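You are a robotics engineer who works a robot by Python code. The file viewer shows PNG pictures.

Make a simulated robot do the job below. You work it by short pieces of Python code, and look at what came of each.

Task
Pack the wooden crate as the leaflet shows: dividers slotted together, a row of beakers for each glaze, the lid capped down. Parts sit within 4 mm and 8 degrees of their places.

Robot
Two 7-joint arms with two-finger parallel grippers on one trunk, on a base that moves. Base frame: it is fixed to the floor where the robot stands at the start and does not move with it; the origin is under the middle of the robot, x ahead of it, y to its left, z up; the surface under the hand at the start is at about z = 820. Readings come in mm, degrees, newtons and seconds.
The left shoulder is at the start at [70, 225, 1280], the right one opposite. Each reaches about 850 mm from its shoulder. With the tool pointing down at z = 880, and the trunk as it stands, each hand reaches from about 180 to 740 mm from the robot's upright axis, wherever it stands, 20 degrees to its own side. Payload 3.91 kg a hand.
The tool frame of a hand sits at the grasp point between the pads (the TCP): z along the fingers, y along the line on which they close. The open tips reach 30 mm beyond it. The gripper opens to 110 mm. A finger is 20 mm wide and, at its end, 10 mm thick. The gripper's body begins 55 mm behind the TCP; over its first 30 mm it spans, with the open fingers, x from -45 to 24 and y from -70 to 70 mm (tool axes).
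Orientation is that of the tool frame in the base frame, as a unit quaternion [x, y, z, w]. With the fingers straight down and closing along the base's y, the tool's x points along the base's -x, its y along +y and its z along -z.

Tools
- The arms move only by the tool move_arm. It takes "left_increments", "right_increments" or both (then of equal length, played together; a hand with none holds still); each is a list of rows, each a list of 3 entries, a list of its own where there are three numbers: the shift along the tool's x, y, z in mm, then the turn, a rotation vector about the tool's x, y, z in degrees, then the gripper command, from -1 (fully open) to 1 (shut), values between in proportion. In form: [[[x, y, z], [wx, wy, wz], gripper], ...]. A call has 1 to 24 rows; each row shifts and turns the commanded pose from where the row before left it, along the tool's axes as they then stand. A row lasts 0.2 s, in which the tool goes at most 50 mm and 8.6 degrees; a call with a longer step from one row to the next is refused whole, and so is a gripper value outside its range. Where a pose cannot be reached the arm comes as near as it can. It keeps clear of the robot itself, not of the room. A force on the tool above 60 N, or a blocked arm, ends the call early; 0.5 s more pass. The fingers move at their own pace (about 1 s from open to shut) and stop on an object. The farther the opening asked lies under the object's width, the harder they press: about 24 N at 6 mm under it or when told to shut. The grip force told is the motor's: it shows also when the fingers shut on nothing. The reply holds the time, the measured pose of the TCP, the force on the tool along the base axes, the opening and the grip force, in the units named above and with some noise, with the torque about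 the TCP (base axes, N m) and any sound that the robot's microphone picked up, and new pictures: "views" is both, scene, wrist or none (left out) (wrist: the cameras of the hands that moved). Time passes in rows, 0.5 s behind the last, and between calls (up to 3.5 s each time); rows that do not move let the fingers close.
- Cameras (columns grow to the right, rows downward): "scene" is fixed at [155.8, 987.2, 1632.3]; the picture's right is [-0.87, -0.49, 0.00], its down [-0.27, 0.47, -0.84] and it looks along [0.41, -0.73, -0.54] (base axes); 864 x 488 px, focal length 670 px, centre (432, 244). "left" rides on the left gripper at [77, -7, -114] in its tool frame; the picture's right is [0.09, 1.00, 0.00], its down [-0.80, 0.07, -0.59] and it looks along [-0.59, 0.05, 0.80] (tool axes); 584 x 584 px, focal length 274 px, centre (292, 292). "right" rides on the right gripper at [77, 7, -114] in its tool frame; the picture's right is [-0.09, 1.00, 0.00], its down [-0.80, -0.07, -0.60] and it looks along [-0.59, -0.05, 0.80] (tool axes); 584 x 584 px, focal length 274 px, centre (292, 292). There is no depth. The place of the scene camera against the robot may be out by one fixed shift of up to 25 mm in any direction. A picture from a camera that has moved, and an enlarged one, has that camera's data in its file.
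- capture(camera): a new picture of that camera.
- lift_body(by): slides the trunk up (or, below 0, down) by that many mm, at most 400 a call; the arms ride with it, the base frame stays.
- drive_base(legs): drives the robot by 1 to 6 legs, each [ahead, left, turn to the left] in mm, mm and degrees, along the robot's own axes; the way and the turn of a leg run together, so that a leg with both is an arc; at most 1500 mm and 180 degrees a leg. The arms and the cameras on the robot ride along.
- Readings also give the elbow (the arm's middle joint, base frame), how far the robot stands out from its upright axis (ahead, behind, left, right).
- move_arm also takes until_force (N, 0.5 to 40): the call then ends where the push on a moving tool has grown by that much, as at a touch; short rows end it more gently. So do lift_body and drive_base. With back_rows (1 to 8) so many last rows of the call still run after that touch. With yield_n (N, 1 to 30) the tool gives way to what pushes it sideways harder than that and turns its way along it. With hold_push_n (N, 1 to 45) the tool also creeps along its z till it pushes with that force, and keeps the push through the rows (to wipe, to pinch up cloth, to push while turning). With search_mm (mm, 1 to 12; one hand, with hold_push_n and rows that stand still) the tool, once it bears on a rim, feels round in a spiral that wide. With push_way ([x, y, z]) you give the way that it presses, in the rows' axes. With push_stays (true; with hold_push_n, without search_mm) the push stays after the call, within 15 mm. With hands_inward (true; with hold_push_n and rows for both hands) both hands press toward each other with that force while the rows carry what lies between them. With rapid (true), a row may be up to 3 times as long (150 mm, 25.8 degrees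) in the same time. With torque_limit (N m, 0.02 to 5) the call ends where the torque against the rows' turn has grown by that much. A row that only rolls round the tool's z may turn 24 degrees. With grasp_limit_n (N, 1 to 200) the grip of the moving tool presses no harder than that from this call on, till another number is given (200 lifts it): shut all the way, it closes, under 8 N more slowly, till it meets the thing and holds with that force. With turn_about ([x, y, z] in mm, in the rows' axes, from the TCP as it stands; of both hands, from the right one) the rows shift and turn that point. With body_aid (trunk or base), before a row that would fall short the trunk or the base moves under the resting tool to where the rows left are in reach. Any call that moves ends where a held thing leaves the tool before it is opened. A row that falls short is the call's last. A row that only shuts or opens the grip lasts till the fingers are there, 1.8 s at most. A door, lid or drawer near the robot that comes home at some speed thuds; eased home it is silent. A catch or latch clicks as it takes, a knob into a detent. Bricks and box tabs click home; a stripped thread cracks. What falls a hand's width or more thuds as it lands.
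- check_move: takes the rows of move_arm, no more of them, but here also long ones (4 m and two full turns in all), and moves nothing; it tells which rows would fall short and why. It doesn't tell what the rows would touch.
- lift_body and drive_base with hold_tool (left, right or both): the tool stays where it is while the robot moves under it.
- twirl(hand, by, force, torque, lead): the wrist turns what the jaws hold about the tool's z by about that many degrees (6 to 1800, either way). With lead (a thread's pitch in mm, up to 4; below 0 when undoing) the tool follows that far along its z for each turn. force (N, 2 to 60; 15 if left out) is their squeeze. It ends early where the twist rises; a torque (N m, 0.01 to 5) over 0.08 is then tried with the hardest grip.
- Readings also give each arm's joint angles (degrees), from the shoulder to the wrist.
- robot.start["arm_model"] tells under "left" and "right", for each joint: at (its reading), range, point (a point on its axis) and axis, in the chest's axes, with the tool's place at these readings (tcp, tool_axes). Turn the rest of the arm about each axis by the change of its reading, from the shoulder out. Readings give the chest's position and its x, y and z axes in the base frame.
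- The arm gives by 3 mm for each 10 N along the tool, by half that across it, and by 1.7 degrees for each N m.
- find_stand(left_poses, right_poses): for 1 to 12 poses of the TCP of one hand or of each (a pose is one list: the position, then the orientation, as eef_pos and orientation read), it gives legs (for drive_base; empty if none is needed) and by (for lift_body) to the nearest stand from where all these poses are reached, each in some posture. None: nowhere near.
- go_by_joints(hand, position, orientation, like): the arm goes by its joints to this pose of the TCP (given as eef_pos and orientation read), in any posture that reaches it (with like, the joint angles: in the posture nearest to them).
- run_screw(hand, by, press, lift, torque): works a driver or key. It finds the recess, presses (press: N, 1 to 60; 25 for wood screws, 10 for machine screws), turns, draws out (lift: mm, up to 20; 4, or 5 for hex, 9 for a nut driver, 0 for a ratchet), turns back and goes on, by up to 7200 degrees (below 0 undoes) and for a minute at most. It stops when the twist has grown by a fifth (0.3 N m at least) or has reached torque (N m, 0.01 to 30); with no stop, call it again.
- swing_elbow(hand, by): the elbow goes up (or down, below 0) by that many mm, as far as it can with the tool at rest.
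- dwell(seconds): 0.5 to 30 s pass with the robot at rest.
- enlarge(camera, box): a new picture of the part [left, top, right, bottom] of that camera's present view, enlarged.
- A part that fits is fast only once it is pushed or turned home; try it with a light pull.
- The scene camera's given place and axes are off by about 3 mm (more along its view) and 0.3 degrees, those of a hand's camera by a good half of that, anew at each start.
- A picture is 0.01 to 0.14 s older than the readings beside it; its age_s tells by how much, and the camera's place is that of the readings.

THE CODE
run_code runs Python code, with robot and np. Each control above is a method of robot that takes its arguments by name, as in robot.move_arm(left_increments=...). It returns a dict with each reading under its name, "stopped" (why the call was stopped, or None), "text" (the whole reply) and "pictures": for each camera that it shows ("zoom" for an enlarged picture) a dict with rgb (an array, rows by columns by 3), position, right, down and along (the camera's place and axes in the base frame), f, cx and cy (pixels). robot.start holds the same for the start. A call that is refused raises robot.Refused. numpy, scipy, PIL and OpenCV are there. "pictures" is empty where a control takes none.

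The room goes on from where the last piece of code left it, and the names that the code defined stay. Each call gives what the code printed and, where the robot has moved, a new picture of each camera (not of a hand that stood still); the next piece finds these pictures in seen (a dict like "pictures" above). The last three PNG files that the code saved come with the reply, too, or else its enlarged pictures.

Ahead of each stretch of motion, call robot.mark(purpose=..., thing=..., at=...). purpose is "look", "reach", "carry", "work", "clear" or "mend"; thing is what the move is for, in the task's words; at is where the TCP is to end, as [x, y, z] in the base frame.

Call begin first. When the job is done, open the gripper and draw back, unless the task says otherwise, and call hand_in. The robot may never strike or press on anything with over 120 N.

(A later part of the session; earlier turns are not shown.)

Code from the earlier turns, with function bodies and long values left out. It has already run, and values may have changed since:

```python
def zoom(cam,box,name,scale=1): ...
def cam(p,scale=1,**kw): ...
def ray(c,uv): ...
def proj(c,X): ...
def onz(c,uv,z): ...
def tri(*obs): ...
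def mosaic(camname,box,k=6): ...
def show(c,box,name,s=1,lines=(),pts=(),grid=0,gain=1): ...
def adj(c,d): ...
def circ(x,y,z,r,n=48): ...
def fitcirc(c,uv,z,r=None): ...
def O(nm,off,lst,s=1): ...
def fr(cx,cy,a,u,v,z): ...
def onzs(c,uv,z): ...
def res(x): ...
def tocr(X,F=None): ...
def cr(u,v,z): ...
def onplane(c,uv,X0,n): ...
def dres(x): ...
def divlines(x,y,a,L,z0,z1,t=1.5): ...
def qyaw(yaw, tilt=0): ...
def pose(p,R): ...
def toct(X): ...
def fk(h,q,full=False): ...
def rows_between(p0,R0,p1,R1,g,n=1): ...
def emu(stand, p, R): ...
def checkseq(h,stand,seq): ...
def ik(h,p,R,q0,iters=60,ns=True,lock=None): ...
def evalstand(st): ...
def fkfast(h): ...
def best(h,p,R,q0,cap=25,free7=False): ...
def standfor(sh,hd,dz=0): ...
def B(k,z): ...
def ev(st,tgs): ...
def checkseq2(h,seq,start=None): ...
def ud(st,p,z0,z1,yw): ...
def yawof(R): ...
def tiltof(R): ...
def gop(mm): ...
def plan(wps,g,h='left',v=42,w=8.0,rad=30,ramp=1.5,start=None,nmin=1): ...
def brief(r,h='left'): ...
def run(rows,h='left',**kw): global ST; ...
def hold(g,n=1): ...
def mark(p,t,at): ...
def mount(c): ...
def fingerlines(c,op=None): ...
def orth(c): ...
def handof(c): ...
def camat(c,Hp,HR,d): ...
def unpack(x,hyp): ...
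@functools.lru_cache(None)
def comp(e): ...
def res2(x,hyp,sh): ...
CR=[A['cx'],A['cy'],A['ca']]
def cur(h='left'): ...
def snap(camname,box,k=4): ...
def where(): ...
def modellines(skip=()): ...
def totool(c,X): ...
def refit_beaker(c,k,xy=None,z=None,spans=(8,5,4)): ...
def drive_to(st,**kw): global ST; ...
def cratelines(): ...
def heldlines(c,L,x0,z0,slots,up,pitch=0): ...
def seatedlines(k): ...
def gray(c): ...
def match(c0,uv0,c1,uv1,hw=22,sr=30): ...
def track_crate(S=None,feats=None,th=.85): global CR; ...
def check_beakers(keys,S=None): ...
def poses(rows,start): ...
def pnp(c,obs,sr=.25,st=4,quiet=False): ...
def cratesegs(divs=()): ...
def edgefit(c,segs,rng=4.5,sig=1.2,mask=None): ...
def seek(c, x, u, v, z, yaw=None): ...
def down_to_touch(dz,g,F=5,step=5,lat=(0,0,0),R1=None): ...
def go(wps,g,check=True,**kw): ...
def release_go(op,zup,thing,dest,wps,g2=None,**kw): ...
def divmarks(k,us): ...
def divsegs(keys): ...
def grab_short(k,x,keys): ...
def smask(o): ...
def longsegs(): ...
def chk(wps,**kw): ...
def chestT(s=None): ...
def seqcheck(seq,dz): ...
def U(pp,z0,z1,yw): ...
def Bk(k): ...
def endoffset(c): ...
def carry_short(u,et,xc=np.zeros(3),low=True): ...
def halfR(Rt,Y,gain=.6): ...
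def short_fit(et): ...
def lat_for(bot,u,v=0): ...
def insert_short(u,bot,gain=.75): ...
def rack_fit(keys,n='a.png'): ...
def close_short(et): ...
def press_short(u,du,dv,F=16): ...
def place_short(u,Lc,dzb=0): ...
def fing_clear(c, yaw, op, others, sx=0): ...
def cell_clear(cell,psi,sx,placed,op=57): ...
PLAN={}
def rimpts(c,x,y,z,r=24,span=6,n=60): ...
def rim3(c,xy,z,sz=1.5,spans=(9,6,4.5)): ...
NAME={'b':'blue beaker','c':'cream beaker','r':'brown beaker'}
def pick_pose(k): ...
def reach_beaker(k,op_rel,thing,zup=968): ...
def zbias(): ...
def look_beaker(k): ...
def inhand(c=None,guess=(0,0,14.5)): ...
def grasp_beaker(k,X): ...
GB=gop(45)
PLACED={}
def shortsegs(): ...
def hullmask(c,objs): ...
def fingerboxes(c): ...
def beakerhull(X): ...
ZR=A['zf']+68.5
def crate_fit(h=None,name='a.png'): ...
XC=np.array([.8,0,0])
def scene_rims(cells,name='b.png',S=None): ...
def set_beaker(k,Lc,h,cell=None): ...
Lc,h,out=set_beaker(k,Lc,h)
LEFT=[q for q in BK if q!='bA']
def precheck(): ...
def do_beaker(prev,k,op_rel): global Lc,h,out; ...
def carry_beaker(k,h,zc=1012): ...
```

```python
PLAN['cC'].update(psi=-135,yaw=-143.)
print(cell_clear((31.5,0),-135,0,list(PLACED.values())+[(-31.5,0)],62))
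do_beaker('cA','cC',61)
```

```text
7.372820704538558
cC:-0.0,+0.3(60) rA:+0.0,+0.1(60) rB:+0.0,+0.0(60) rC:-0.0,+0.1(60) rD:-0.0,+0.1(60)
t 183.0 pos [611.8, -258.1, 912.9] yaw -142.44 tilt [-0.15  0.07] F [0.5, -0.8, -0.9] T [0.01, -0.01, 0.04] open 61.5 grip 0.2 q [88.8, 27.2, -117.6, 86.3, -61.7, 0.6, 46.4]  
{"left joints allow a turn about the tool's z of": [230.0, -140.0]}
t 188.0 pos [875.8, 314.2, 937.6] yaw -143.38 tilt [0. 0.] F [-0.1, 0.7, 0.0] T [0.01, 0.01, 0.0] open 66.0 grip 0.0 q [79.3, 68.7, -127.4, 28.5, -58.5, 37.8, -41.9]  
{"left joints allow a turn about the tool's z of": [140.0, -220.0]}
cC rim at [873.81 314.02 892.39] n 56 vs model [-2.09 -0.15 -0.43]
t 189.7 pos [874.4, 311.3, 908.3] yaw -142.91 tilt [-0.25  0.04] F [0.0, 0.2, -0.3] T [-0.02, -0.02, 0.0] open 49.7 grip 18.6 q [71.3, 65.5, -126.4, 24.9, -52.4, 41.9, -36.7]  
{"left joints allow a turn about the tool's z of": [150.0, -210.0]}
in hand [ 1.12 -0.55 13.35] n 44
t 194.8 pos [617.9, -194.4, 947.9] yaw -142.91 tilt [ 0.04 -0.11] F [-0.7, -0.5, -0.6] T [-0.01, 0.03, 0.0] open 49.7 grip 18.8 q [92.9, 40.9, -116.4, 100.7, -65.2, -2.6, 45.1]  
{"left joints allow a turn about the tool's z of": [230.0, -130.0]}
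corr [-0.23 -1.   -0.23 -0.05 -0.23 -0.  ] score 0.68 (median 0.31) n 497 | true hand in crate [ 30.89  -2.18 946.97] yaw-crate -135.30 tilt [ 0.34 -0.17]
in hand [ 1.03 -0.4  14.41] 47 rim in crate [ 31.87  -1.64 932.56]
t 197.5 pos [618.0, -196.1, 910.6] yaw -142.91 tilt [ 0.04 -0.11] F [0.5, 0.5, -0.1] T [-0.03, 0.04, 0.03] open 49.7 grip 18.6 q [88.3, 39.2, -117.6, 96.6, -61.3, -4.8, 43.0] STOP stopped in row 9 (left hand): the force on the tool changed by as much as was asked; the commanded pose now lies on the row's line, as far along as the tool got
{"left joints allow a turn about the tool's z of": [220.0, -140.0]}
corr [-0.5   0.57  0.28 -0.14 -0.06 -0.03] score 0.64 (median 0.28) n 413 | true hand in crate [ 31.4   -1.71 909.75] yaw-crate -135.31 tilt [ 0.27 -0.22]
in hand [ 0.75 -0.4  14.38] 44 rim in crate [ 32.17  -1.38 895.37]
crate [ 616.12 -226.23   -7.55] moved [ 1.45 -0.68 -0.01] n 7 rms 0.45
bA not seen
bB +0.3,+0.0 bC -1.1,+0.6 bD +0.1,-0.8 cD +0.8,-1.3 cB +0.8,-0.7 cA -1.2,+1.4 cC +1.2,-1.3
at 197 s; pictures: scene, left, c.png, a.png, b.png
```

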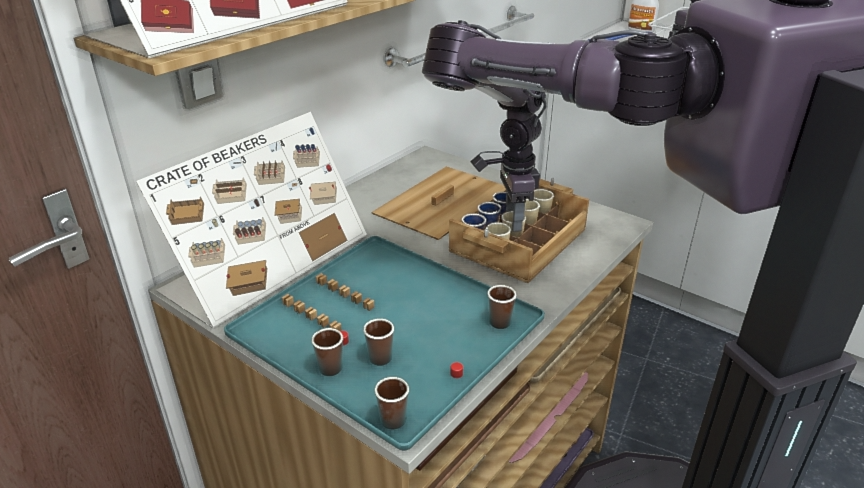

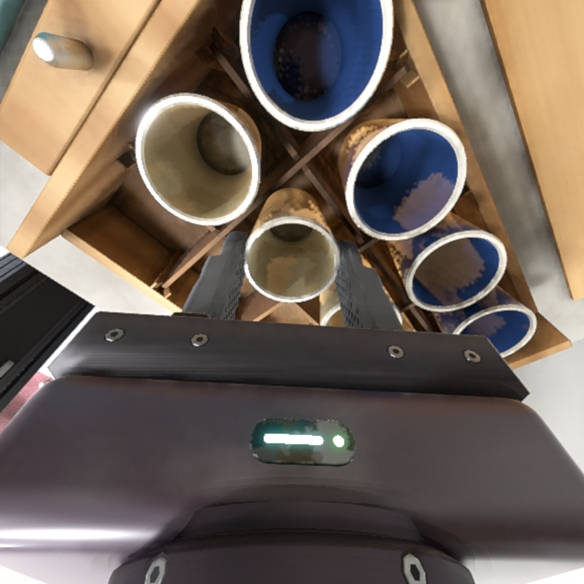

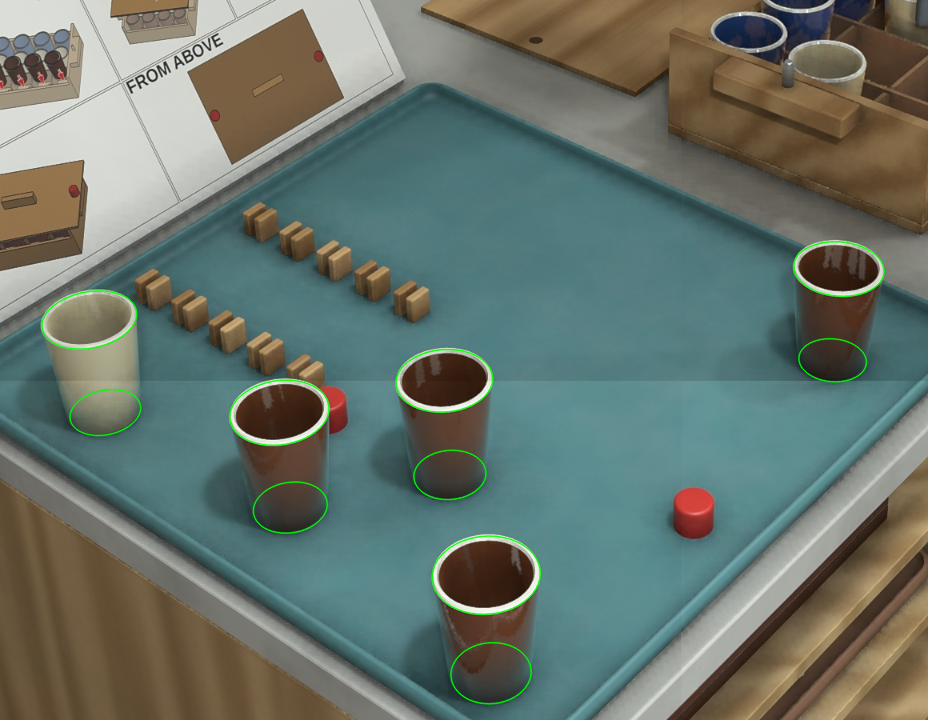

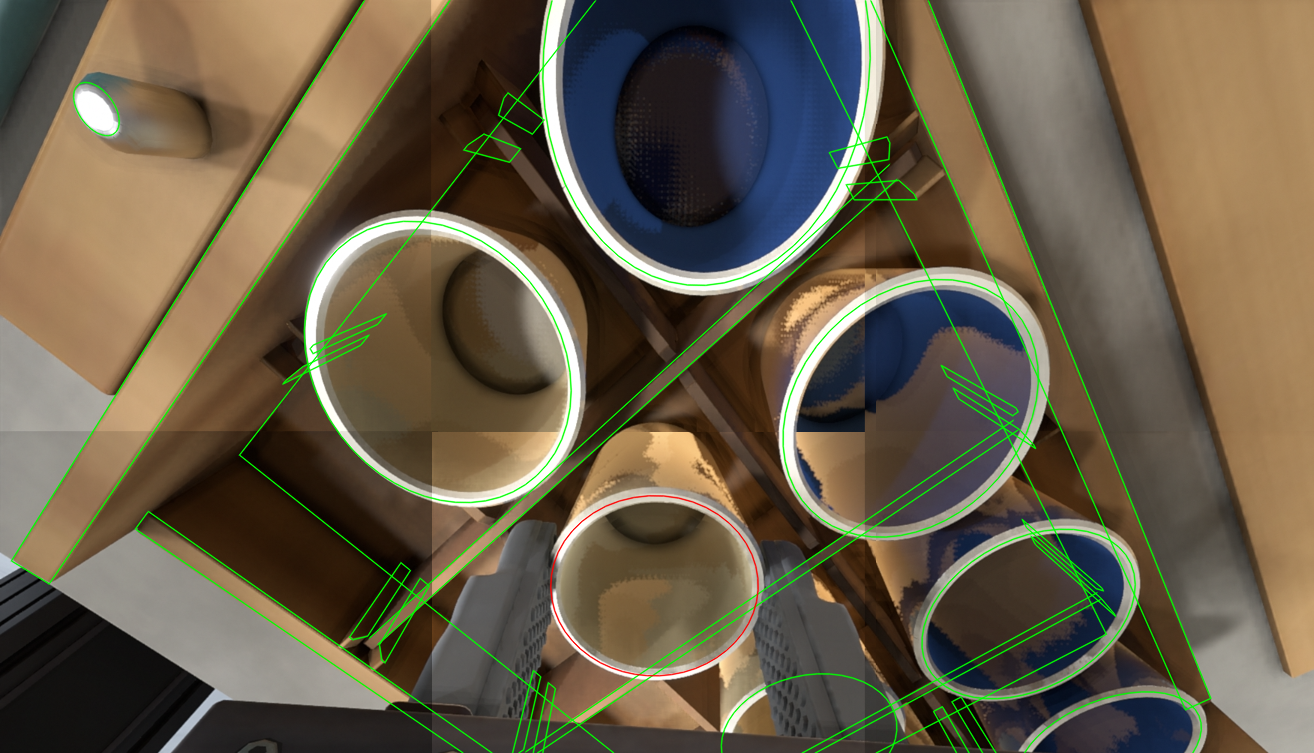

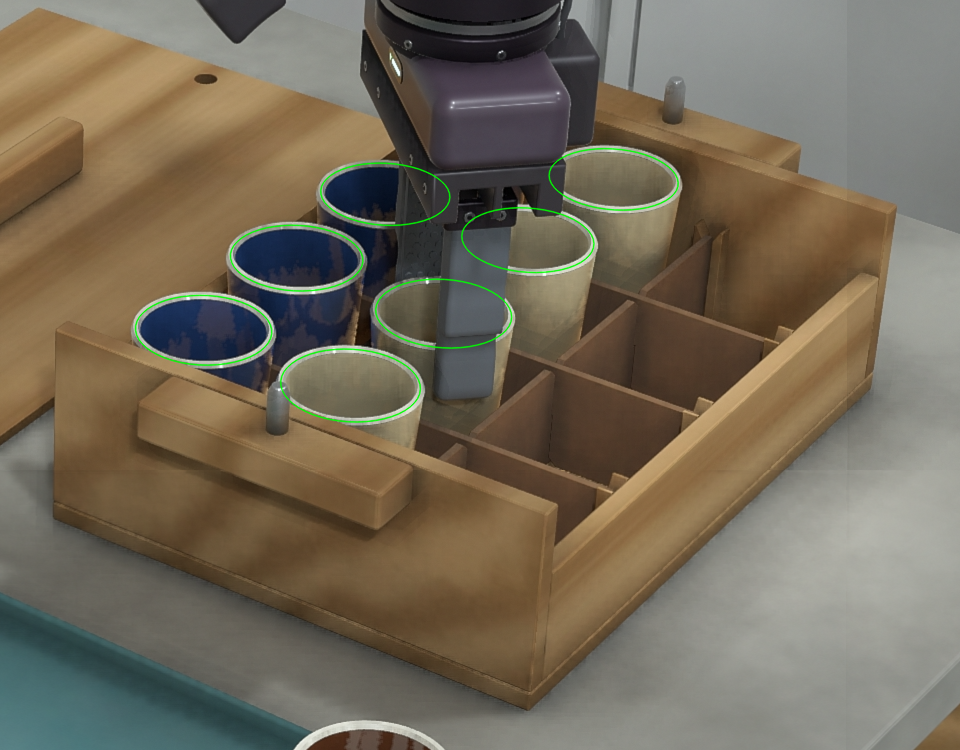

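```python
PLAN['rD'].update(cell=(31.5,-63),psi=-135,sx=0,yaw=-143.)
PLAN['rC'].update(cell=(94.5,-63),psi=-122,sx=4,yaw=-130.)
PLAN['rB'].update(cell=(-31.5,-63),psi=-135,sx=0,yaw=-143.)
PLAN['rA'].update(cell=(-94.5,-63),psi=-58,sx=-4,yaw=-66.)
pl_=list(PLACED.values())+[tuple(out['cC'])];lf=['rD','rC','rB','rA']
for k in list(lf):
    lf.remove(k);q=PLAN[k];print(k,cell_clear(q['cell'],q['psi'],q['sx'],pl_,58),fing_clear(np.array(Bk(k)),q['yaw'],66,[Bk(j) for j in lf],q['sx']));pl_.append(q['cell'])
do_beaker('cC','rD',61)
```

```text
rD 8.455753666476777 77.28107771793209
rC 3.8161363169874782 53.495712791540896
rB 8.714538601268945 99
rA 3.1976413124716814 99
rA:+0.0,+0.1(60) rB:+0.0,+0.0(60) rC:-0.0,+0.1(60) rD:-0.0,+0.1(60)
t 198.3 pos [618.3, -195.4, 910.2] yaw -142.91 tilt [0. 0.] F [0.0, -0.9, -0.2] T [-0.04, -0.02, 0.02] open 60.8 grip 0.0 q [88.2, 39.1, -117.6, 96.5, -61.3, -4.8, 42.9]  
{"left joints allow a turn about the tool's z of": [220.0, -140.0]}
t 202.8 pos [573.4, 376.6, 939.4] yaw -142.91 tilt [-0.07 -0.15] F [1.0, 0.0, 0.3] T [-0.01, 0.01, -0.02] open 65.9 grip 0.1 q [84.0, 135.7, -114.2, 101.2, -61.2, -1.0, -49.3]  
{"left joints allow a turn about the tool's z of": [140.0, -230.0]}
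rD rim at [577.17 371.5  892.78] n 58 vs model [-0.01 -1.11 -0.05]
t 204.5 pos [577.8, 370.7, 904.4] yaw -142.80 tilt [-0.22 -0.07] F [-0.3, -0.2, -0.9] T [0.0, -0.03, 0.01] open 50.6 grip 14.3 q [88.3, 132.9, -121.2, 98.1, -57.7, -3.0, -49.7]  
{"left joints allow a turn about the tool's z of": [140.0, -230.0]}
in hand [ 0.91 -0.53  9.52] n 32
Traceback (most recent call last):
  File "code71", line 9, in <module>
    do_beaker('cC','rD',61)
    ~~~~~~~~~^^^^^^^^^^^^^^
  File "code64", line 18, in do_beaker
    h=grasp_beaker(k,X);assert abs(h[0]-PLAN[k]['sx'])<2.6 and 10<h[2]<18
                               ^^^^^^^^^^^^^^^^^^^^^^^^^^^^^^^^^^^^^^^^^^
AssertionError
at 205 s; pictures: scene, left, c.png, a.png, b.png
```

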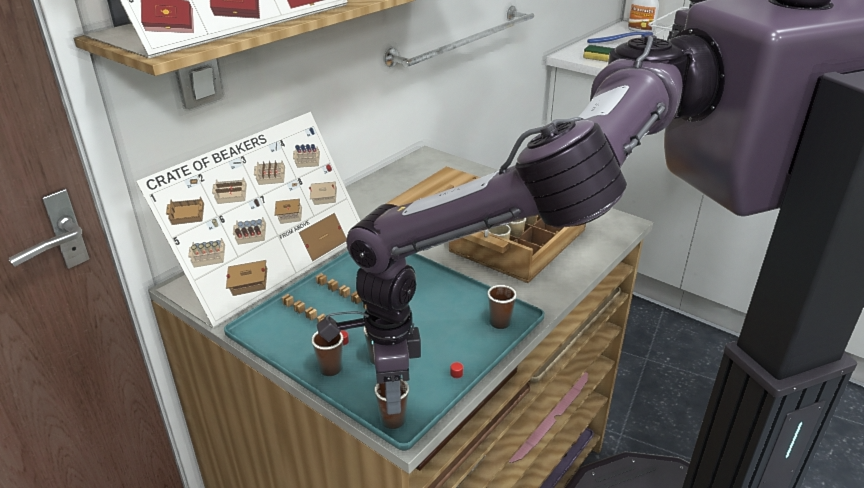

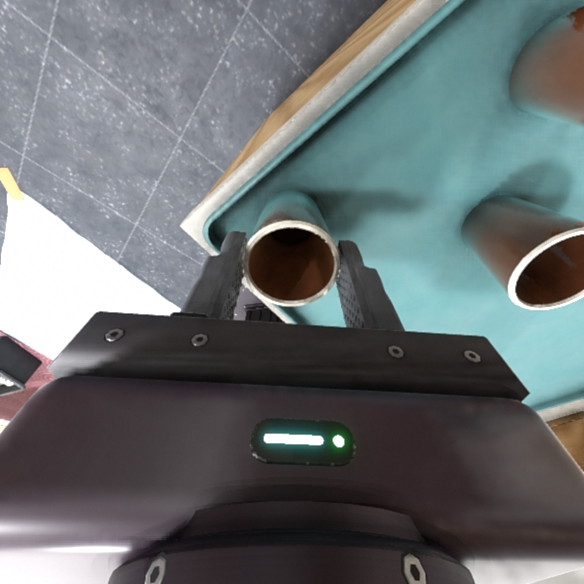

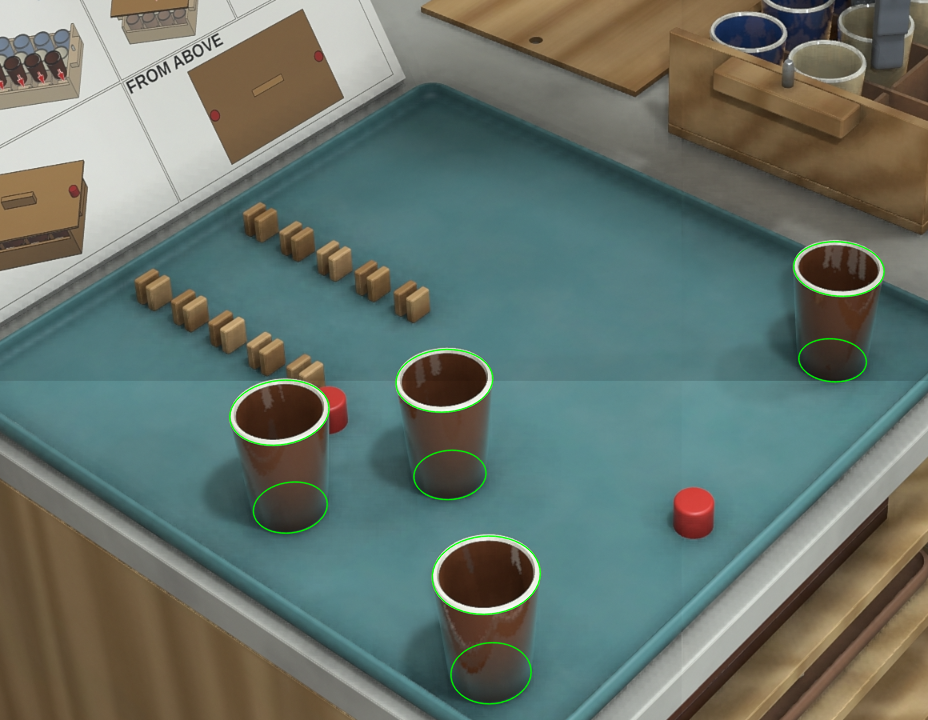

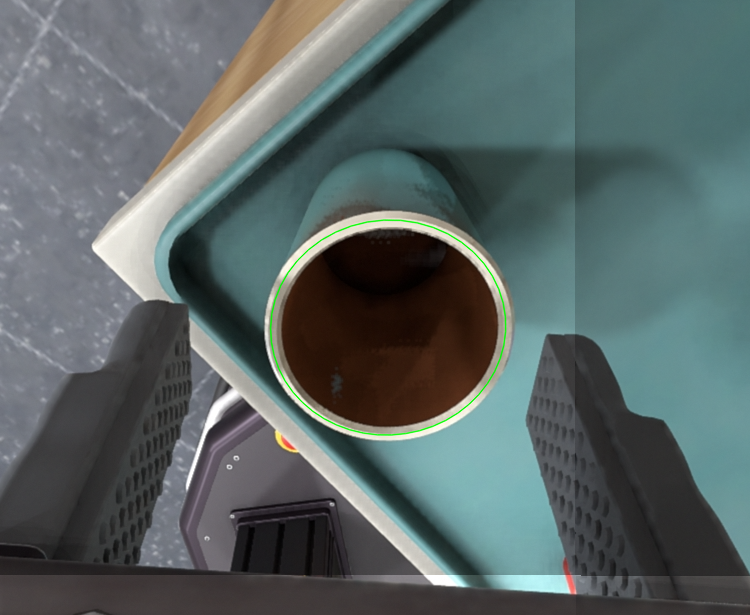

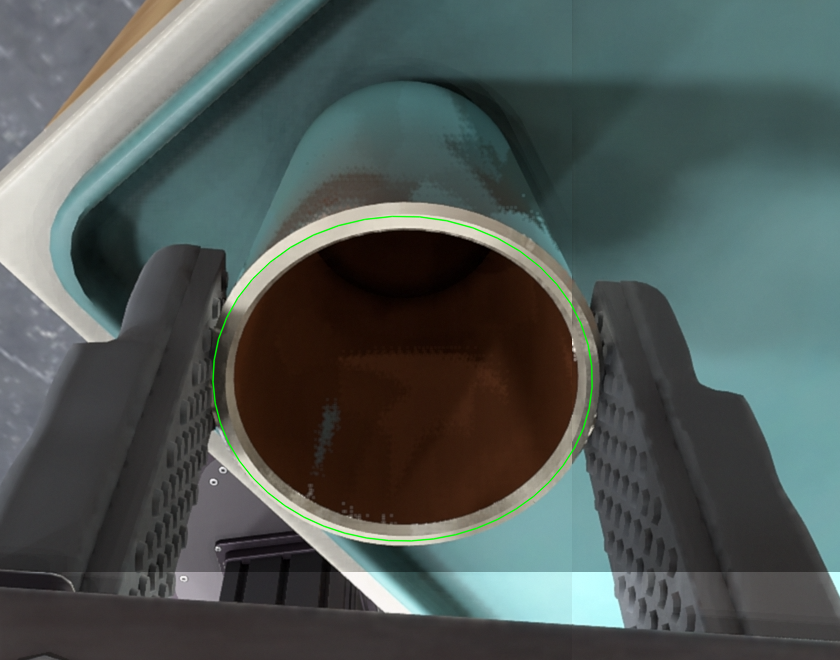

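```python
def finish_beaker(k):
    global Lc,h,out
    Lc,x,h=carry_beaker(k,h)
    Xc=tocr(Lc['tcp']+Lc['Rt'].apply(h));assert np.abs(Xc[:2]-PLAN[k]['cell']).max()<6 and np.abs(x[:3]).max()<4
    Lc,h,out=set_beaker(k,Lc,h)
h=np.array([0.,-.3,11.6]);finish_beaker('rD')
```

```text
t 209.0 pos [555.0, -189.1, 948.7] yaw -142.91 tilt [ 0.15 -0.07] F [-0.2, -0.4, -0.9] T [0.0, 0.01, 0.02] open 50.2 grip 22.5 q [91.1, 40.0, -114.9, 110.4, -66.7, -7.7, 55.2]  
{"left joints allow a turn about the tool's z of": [240.0, -120.0]}
corr [ 0.93  0.79 -1.   -0.11 -0.01  0.02] score 0.64 (median 0.34) n 413 | true hand in crate [ 29.34 -64.47 947.25] yaw-crate -135.22 tilt [ 0.07 -0.12]
in hand [ 0.02 -0.24 11.61] 32 rim in crate [ 29.5  -64.62 935.64]
t 211.6 pos [557.4, -186.7, 908.2] yaw -142.91 tilt [ 0.15 -0.07] F [0.3, -0.2, -0.9] T [0.0, 0.01, 0.01] open 50.2 grip 24.0 q [86.1, 38.6, -116.7, 106.0, -62.5, -10.8, 51.9] STOP stopped in row 9 (left hand): the force on the tool changed by as much as was asked; the commanded pose now lies on the row's line, as far along as the tool got
{"left joints allow a turn about the tool's z of": [230.0, -130.0]}
corr [ 0.46  0.3  -1.07 -0.14  0.    0.02] score 0.61 (median 0.29) n 238 | true hand in crate [ 31.09 -63.66 906.63] yaw-crate -135.27 tilt [ 0.03 -0.07]
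in hand [-0.04 -0.25 11.68] 43 rim in crate [ 31.23 -63.86 894.95]
crate [ 616.16 -226.23   -7.55] moved [ 1.48 -0.69 -0.01] n 6 rms 0.48
cD not seen
bA +0.3,+0.6 bB +0.5,+0.1 bC -1.1,+0.5 bD +0.1,-0.9 cB +0.7,-0.8 cA -1.5,+1.2 cC +1.4,-1.6 rD +0.0,-1.4
at 212 s; pictures: scene, left, a.png, b.png
```

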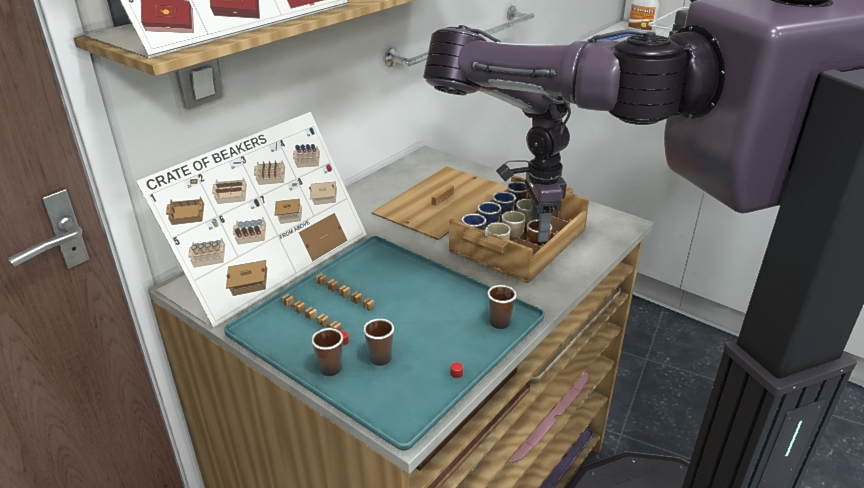

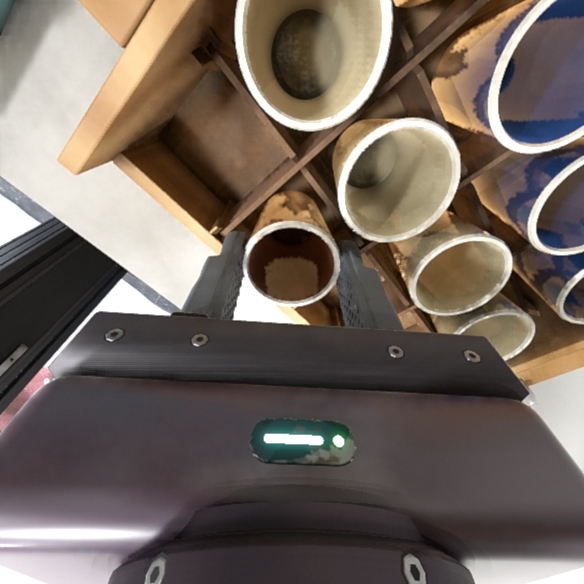

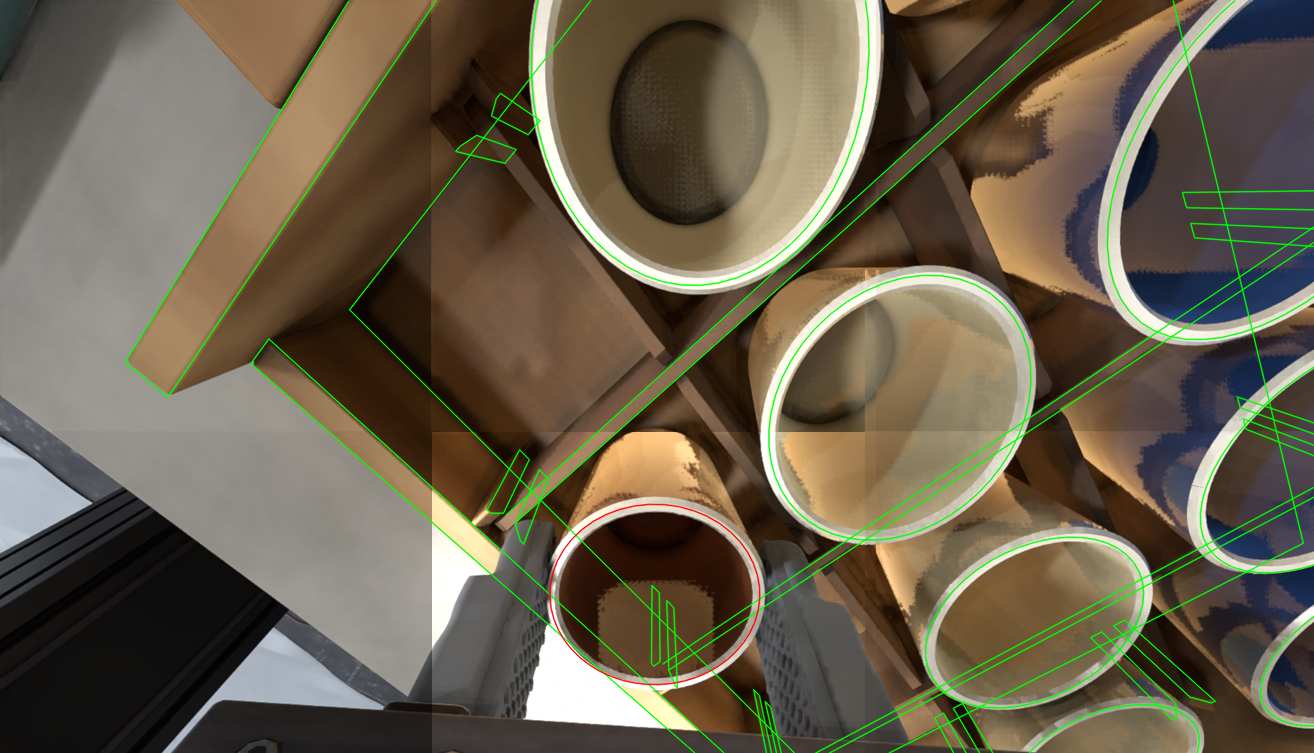

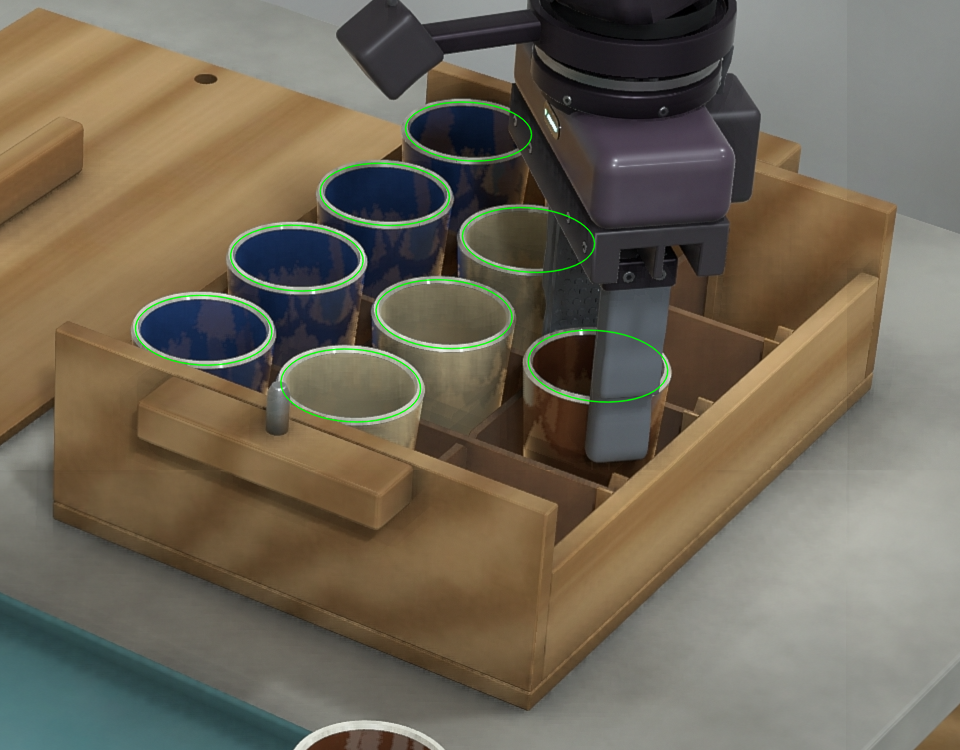

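```python
def do_beaker(prev,k,op_rel):
    global out,Lc,h
    bad=precheck();assert not bad,bad
    PLACED[prev]=tuple(out[prev]) if prev in out else PLAN[prev]['cell']
    X,n=reach_beaker(k,op_rel,NAME[prev[0]])
    assert n>=22 and np.abs(X[:2]-Bk(k)).max()<4.5
    LEFT.remove(k)
    h=grasp_beaker(k,X);assert abs(h[0]-PLAN[k]['sx'])<2.6 and 9<h[2]<18
    finish_beaker(k)
do_beaker('rD','rC',61)
```

```text
rA:+0.0,+0.1(59) rB:+0.0,+0.0(60) rC:-0.0,+0.1(60)
t 212.9 pos [556.3, -186.7, 908.5] yaw -142.91 tilt [ 0.15 -0.07] F [-0.3, -0.2, 0.2] T [0.0, 0.01, -0.01] open 61.1 grip 0.0 q [86.1, 38.7, -116.7, 106.1, -62.4, -10.9, 51.9]  
{"left joints allow a turn about the tool's z of": [230.0, -130.0]}
t 217.4 pos [735.0, 323.1, 940.2] yaw -130.10 tilt [ 0.3  -0.11] F [0.6, 0.1, -0.5] T [0.0, 0.0, 0.0] open 66.2 grip 0.0 q [89.6, 106.9, -114.3, 79.4, -65.3, 4.5, -27.4]  
{"left joints allow a turn about the tool's z of": [150.0, -210.0]}
rC rim at [735.54 323.9  892.51] n 57 vs model [-0.16 -1.75 -0.32]
t 219.8 pos [729.3, 322.4, 907.5] yaw -129.95 tilt [0. 0.] F [-1.3, -0.3, 0.6] T [-0.01, -0.01, -0.01] open 49.5 grip 14.4 q [88.1, 103.8, -120.9, 77.9, -57.8, 7.1, -24.9]  
{"left joints allow a turn about the tool's z of": [150.0, -210.0]}
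in hand [ 5.12 -0.32 12.46] n 47
t 224.5 pos [566.6, -126.2, 950.2] yaw -129.69 tilt [-0.05  0.1 ] F [-0.1, -0.8, -0.5] T [0.0, 0.02, 0.01] open 49.5 grip 14.6 q [85.3, 54.5, -108.5, 117.7, -71.2, -12.7, 61.2]  
{"left joints allow a turn about the tool's z of": [240.0, -110.0]}
corr [ 1.22 -0.82 -0.8   0.03 -0.02 -0.03] score 0.50 (median 0.21) n 189 | true hand in crate [ 92.4  -61.64 949.34] yaw-crate -121.96 tilt [-0.02  0.12]
in hand [ 5.03 -0.33 12.84] 35 rim in crate [ 96.87 -59.26 936.51]
t 227.0 pos [561.4, -129.3, 909.8] yaw -129.69 tilt [-0.05  0.1 ] F [0.5, 1.1, 0.1] T [0.01, 0.03, -0.01] open 49.5 grip 14.6 q [79.9, 51.8, -110.1, 113.3, -66.1, -16.6, 58.8] STOP stopped in row 9 (left hand): the force on the tool changed by as much as was asked; the commanded pose now lies on the row's line, as far along as the tool got
{"left joints allow a turn about the tool's z of": [240.0, -120.0]}
corr [ 0.69  0.26 -2.06  0.   -0.03 -0.08] score 0.45 (median 0.19) n 130 | true hand in crate [ 89.08 -66.48 907.33] yaw-crate -122.04 tilt [-0.06  0.16]
in hand [ 4.77 -0.34 12.85] 41 rim in crate [ 93.33 -64.26 894.49]
crate [ 616.18 -226.32   -7.57] moved [ 1.51 -0.77 -0.04] n 6 rms 0.41
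bA not seen
cD not seen
cA not seen
bB +0.0,-0.1 bC -1.1,+0.6 bD +0.1,-1.0 cB +0.9,-0.7 cC +1.2,-1.8 rD +1.0,-1.7 rC -0.9,-1.6
at 227 s; pictures: scene, left, c.png, a.png, b.png
```

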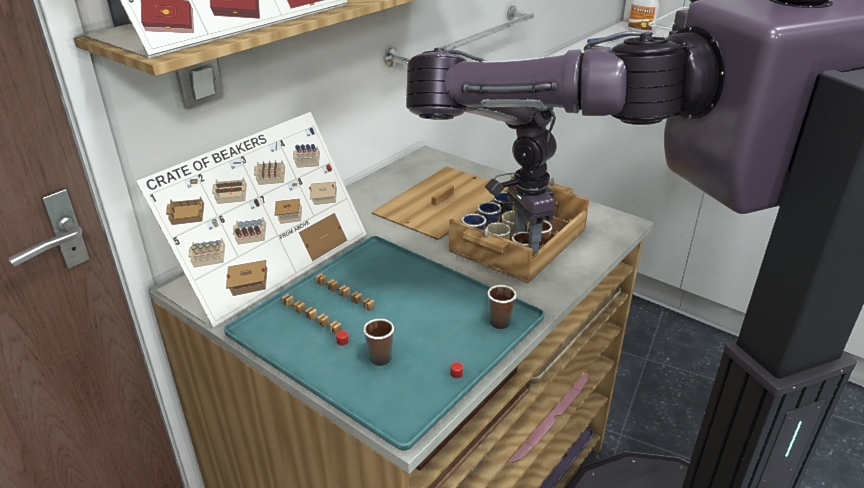

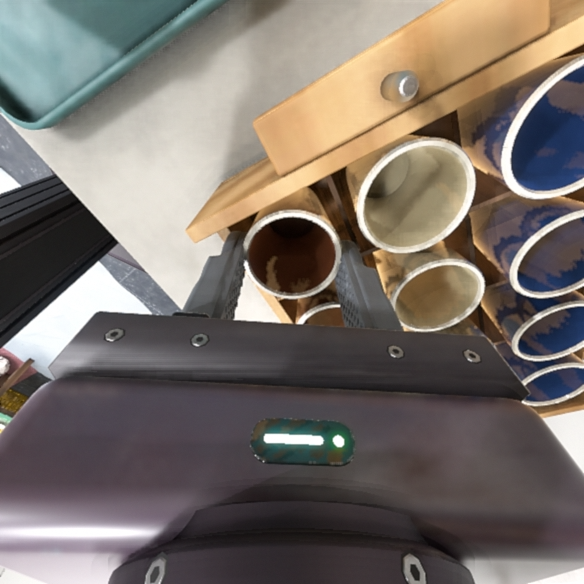

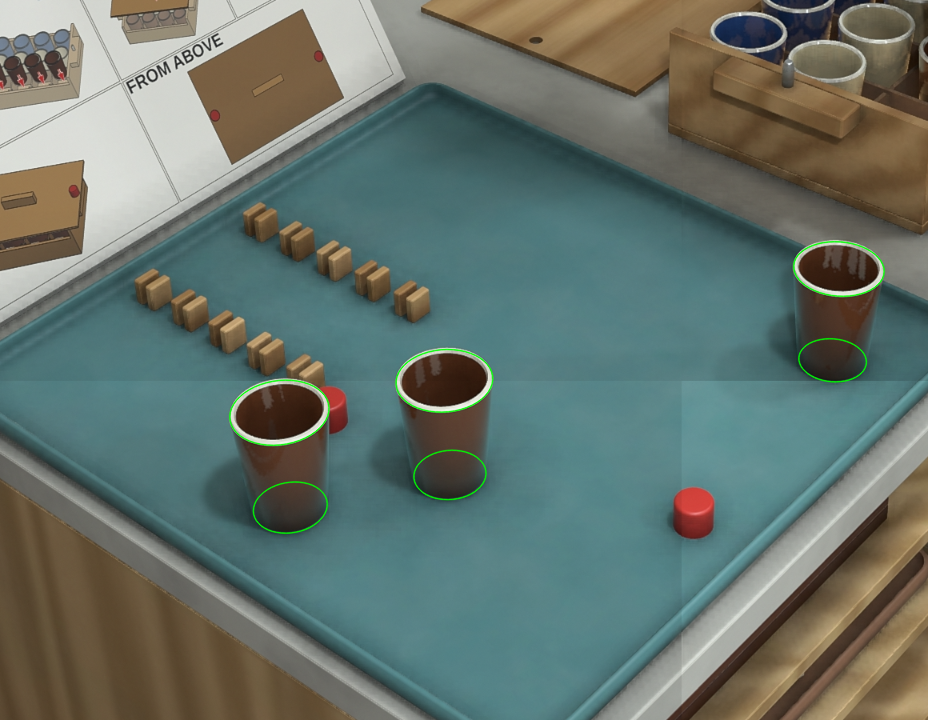

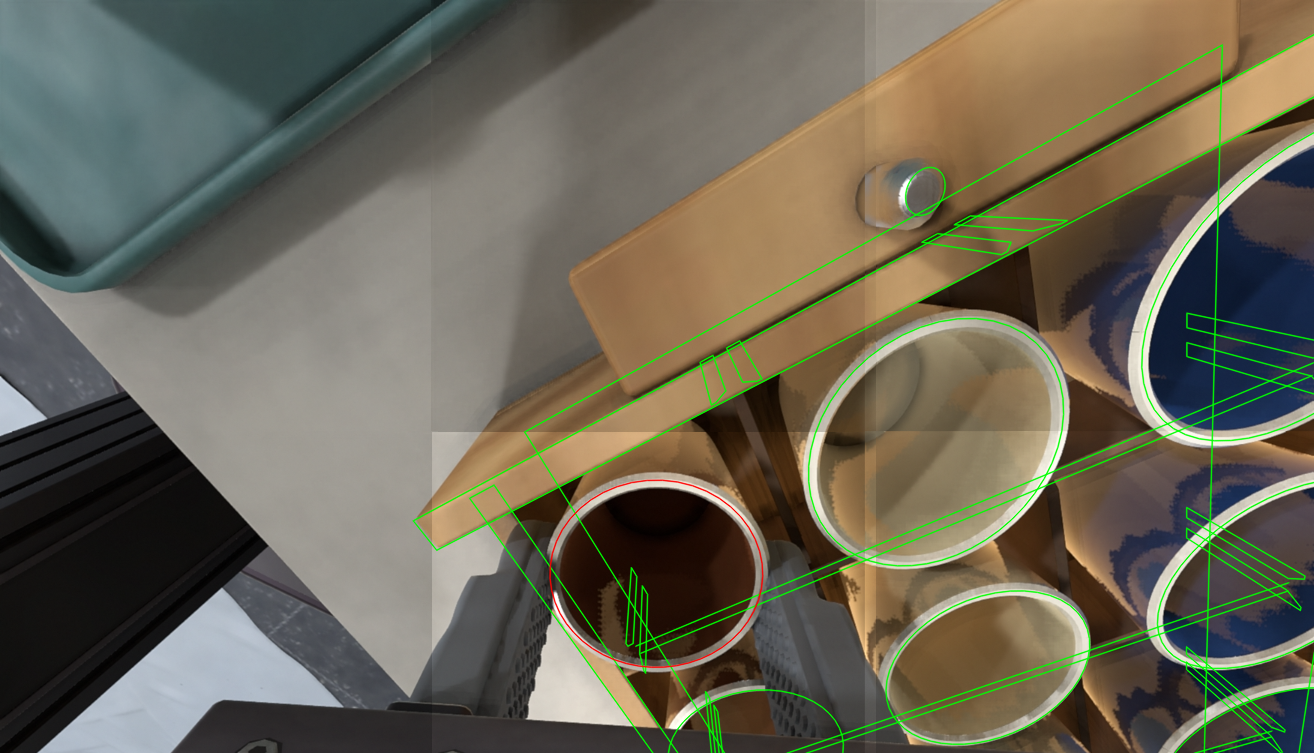

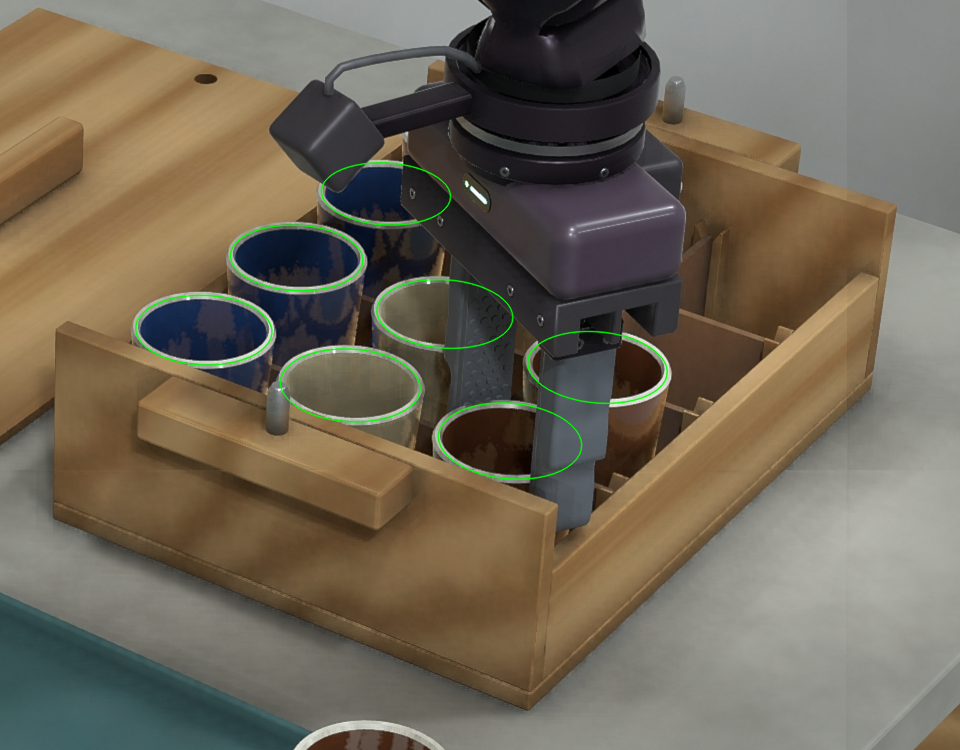

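```python
def set_beaker(k,Lc,h,cell=None,gain=.65):
    pl=PLAN[k];cell=cell or pl['cell'];X=tocr(Lc['tcp']+Lc['Rt'].apply(h));p,R=cur()
    l=(cr(*cell,0)-cr(X[0],X[1],0))*gain;dz=X[2]-ZR
    go([(p+l+[0,0,-10],R),(p+l+[0,0,-dz-5],R)],GB,v=5,rad=3,ramp=0,until_force=3.5,check=False)
    Lc,x,h2=crate_fit(h)
    out=scene_rims({**PLACED,k:cell})
    return Lc,h2,out
do_beaker('rC','rB',57.5)
```

```text
rA:+0.0,+0.1(60) rB:+0.0,+0.0(60)
t 228.0 pos [561.5, -128.7, 908.1] yaw -129.69 tilt [-0.05  0.1 ] F [-0.4, 0.7, 0.5] T [-0.02, 0.01, 0.0] open 57.7 grip 0.0 q [79.8, 51.8, -110.1, 113.3, -66.1, -16.7, 58.7]  
{"left joints allow a turn about the tool's z of": [240.0, -120.0]}
t 231.9 pos [673.6, 261.0, 938.3] yaw -142.70 tilt [ 0.18 -0.18] F [1.0, -0.1, -0.6] T [0.01, 0.02, -0.02] open 65.7 grip 0.1 q [84.7, 113.9, -112.0, 100.7, -62.8, -2.7, -27.6]  
{"left joints allow a turn about the tool's z of": [150.0, -210.0]}
rB rim at [672.89 260.51 893.38] n 60 vs model [-0.91 -0.86  0.56]
t 233.6 pos [674.9, 260.1, 906.9] yaw -143.17 tilt [-0.07 -0.14] F [0.1, 0.1, 0.2] T [-0.01, -0.02, -0.01] open 51.1 grip 15.8 q [83.5, 110.1, -117.4, 97.7, -56.3, -2.0, -27.5]  
{"left joints allow a turn about the tool's z of": [150.0, -210.0]}
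in hand [-0.81 -0.42 13.57] n 51
t 238.4 pos [550.4, -249.8, 956.1] yaw -142.91 tilt [-0.07 -0.15] F [0.0, -0.7, 0.2] T [0.0, 0.02, -0.01] open 50.9 grip 23.4 q [93.3, 28.5, -115.5, 101.4, -65.7, -1.8, 58.4]  
{"left joints allow a turn about the tool's z of": [240.0, -120.0]}
corr [ 1.26  0.52  0.8  -0.05  0.04 -0.02] score 0.62 (median 0.32) n 301 | true hand in crate [-31.03 -61.16 954.73] yaw-crate -135.11 tilt [-0.2  -0.13]
in hand [-0.59 -0.2  13.39] 25 rim in crate [-31.34 -61.76 941.34]
t 241.1 pos [548.9, -250.2, 911.2] yaw -142.91 tilt [-0.11 -0.04] F [0.4, 0.3, -1.1] T [0.01, -0.01, 0.03] open 50.9 grip 23.6 q [88.0, 26.5, -117.4, 96.9, -61.8, -5.1, 56.0] STOP stopped in row 11 (left hand): the force on the tool changed by as much as was asked; the commanded pose now lies on the row's line, as far along as the tool got
{"left joints allow a turn about the tool's z of": [240.0, -120.0]}
corr [-0.09  0.85 -0.02  0.09 -0.08 -0.05] score 0.65 (median 0.30) n 179 | true hand in crate [-31.67 -63.91 910.3 ] yaw-crate -135.09 tilt [-0.04 -0.02]
in hand [-1.2  -0.35 14.59] 38 rim in crate [-32.27 -65.02 895.71]
crate [ 616.13 -226.31   -7.55] moved [ 1.46 -0.77 -0.01] n 6 rms 0.82
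cD not seen
bA +0.6,+0.8 bB +0.6,+0.0 bC -1.0,+0.5 bD +0.3,-0.8 cB +0.6,-0.8 cA -1.2,+1.4 cC +1.5,-1.6 rD +1.1,-1.6 rC -0.1,-2.3 rB -0.8,-2.1
at 241 s; pictures: scene, left, c.png, a.png, b.png
```

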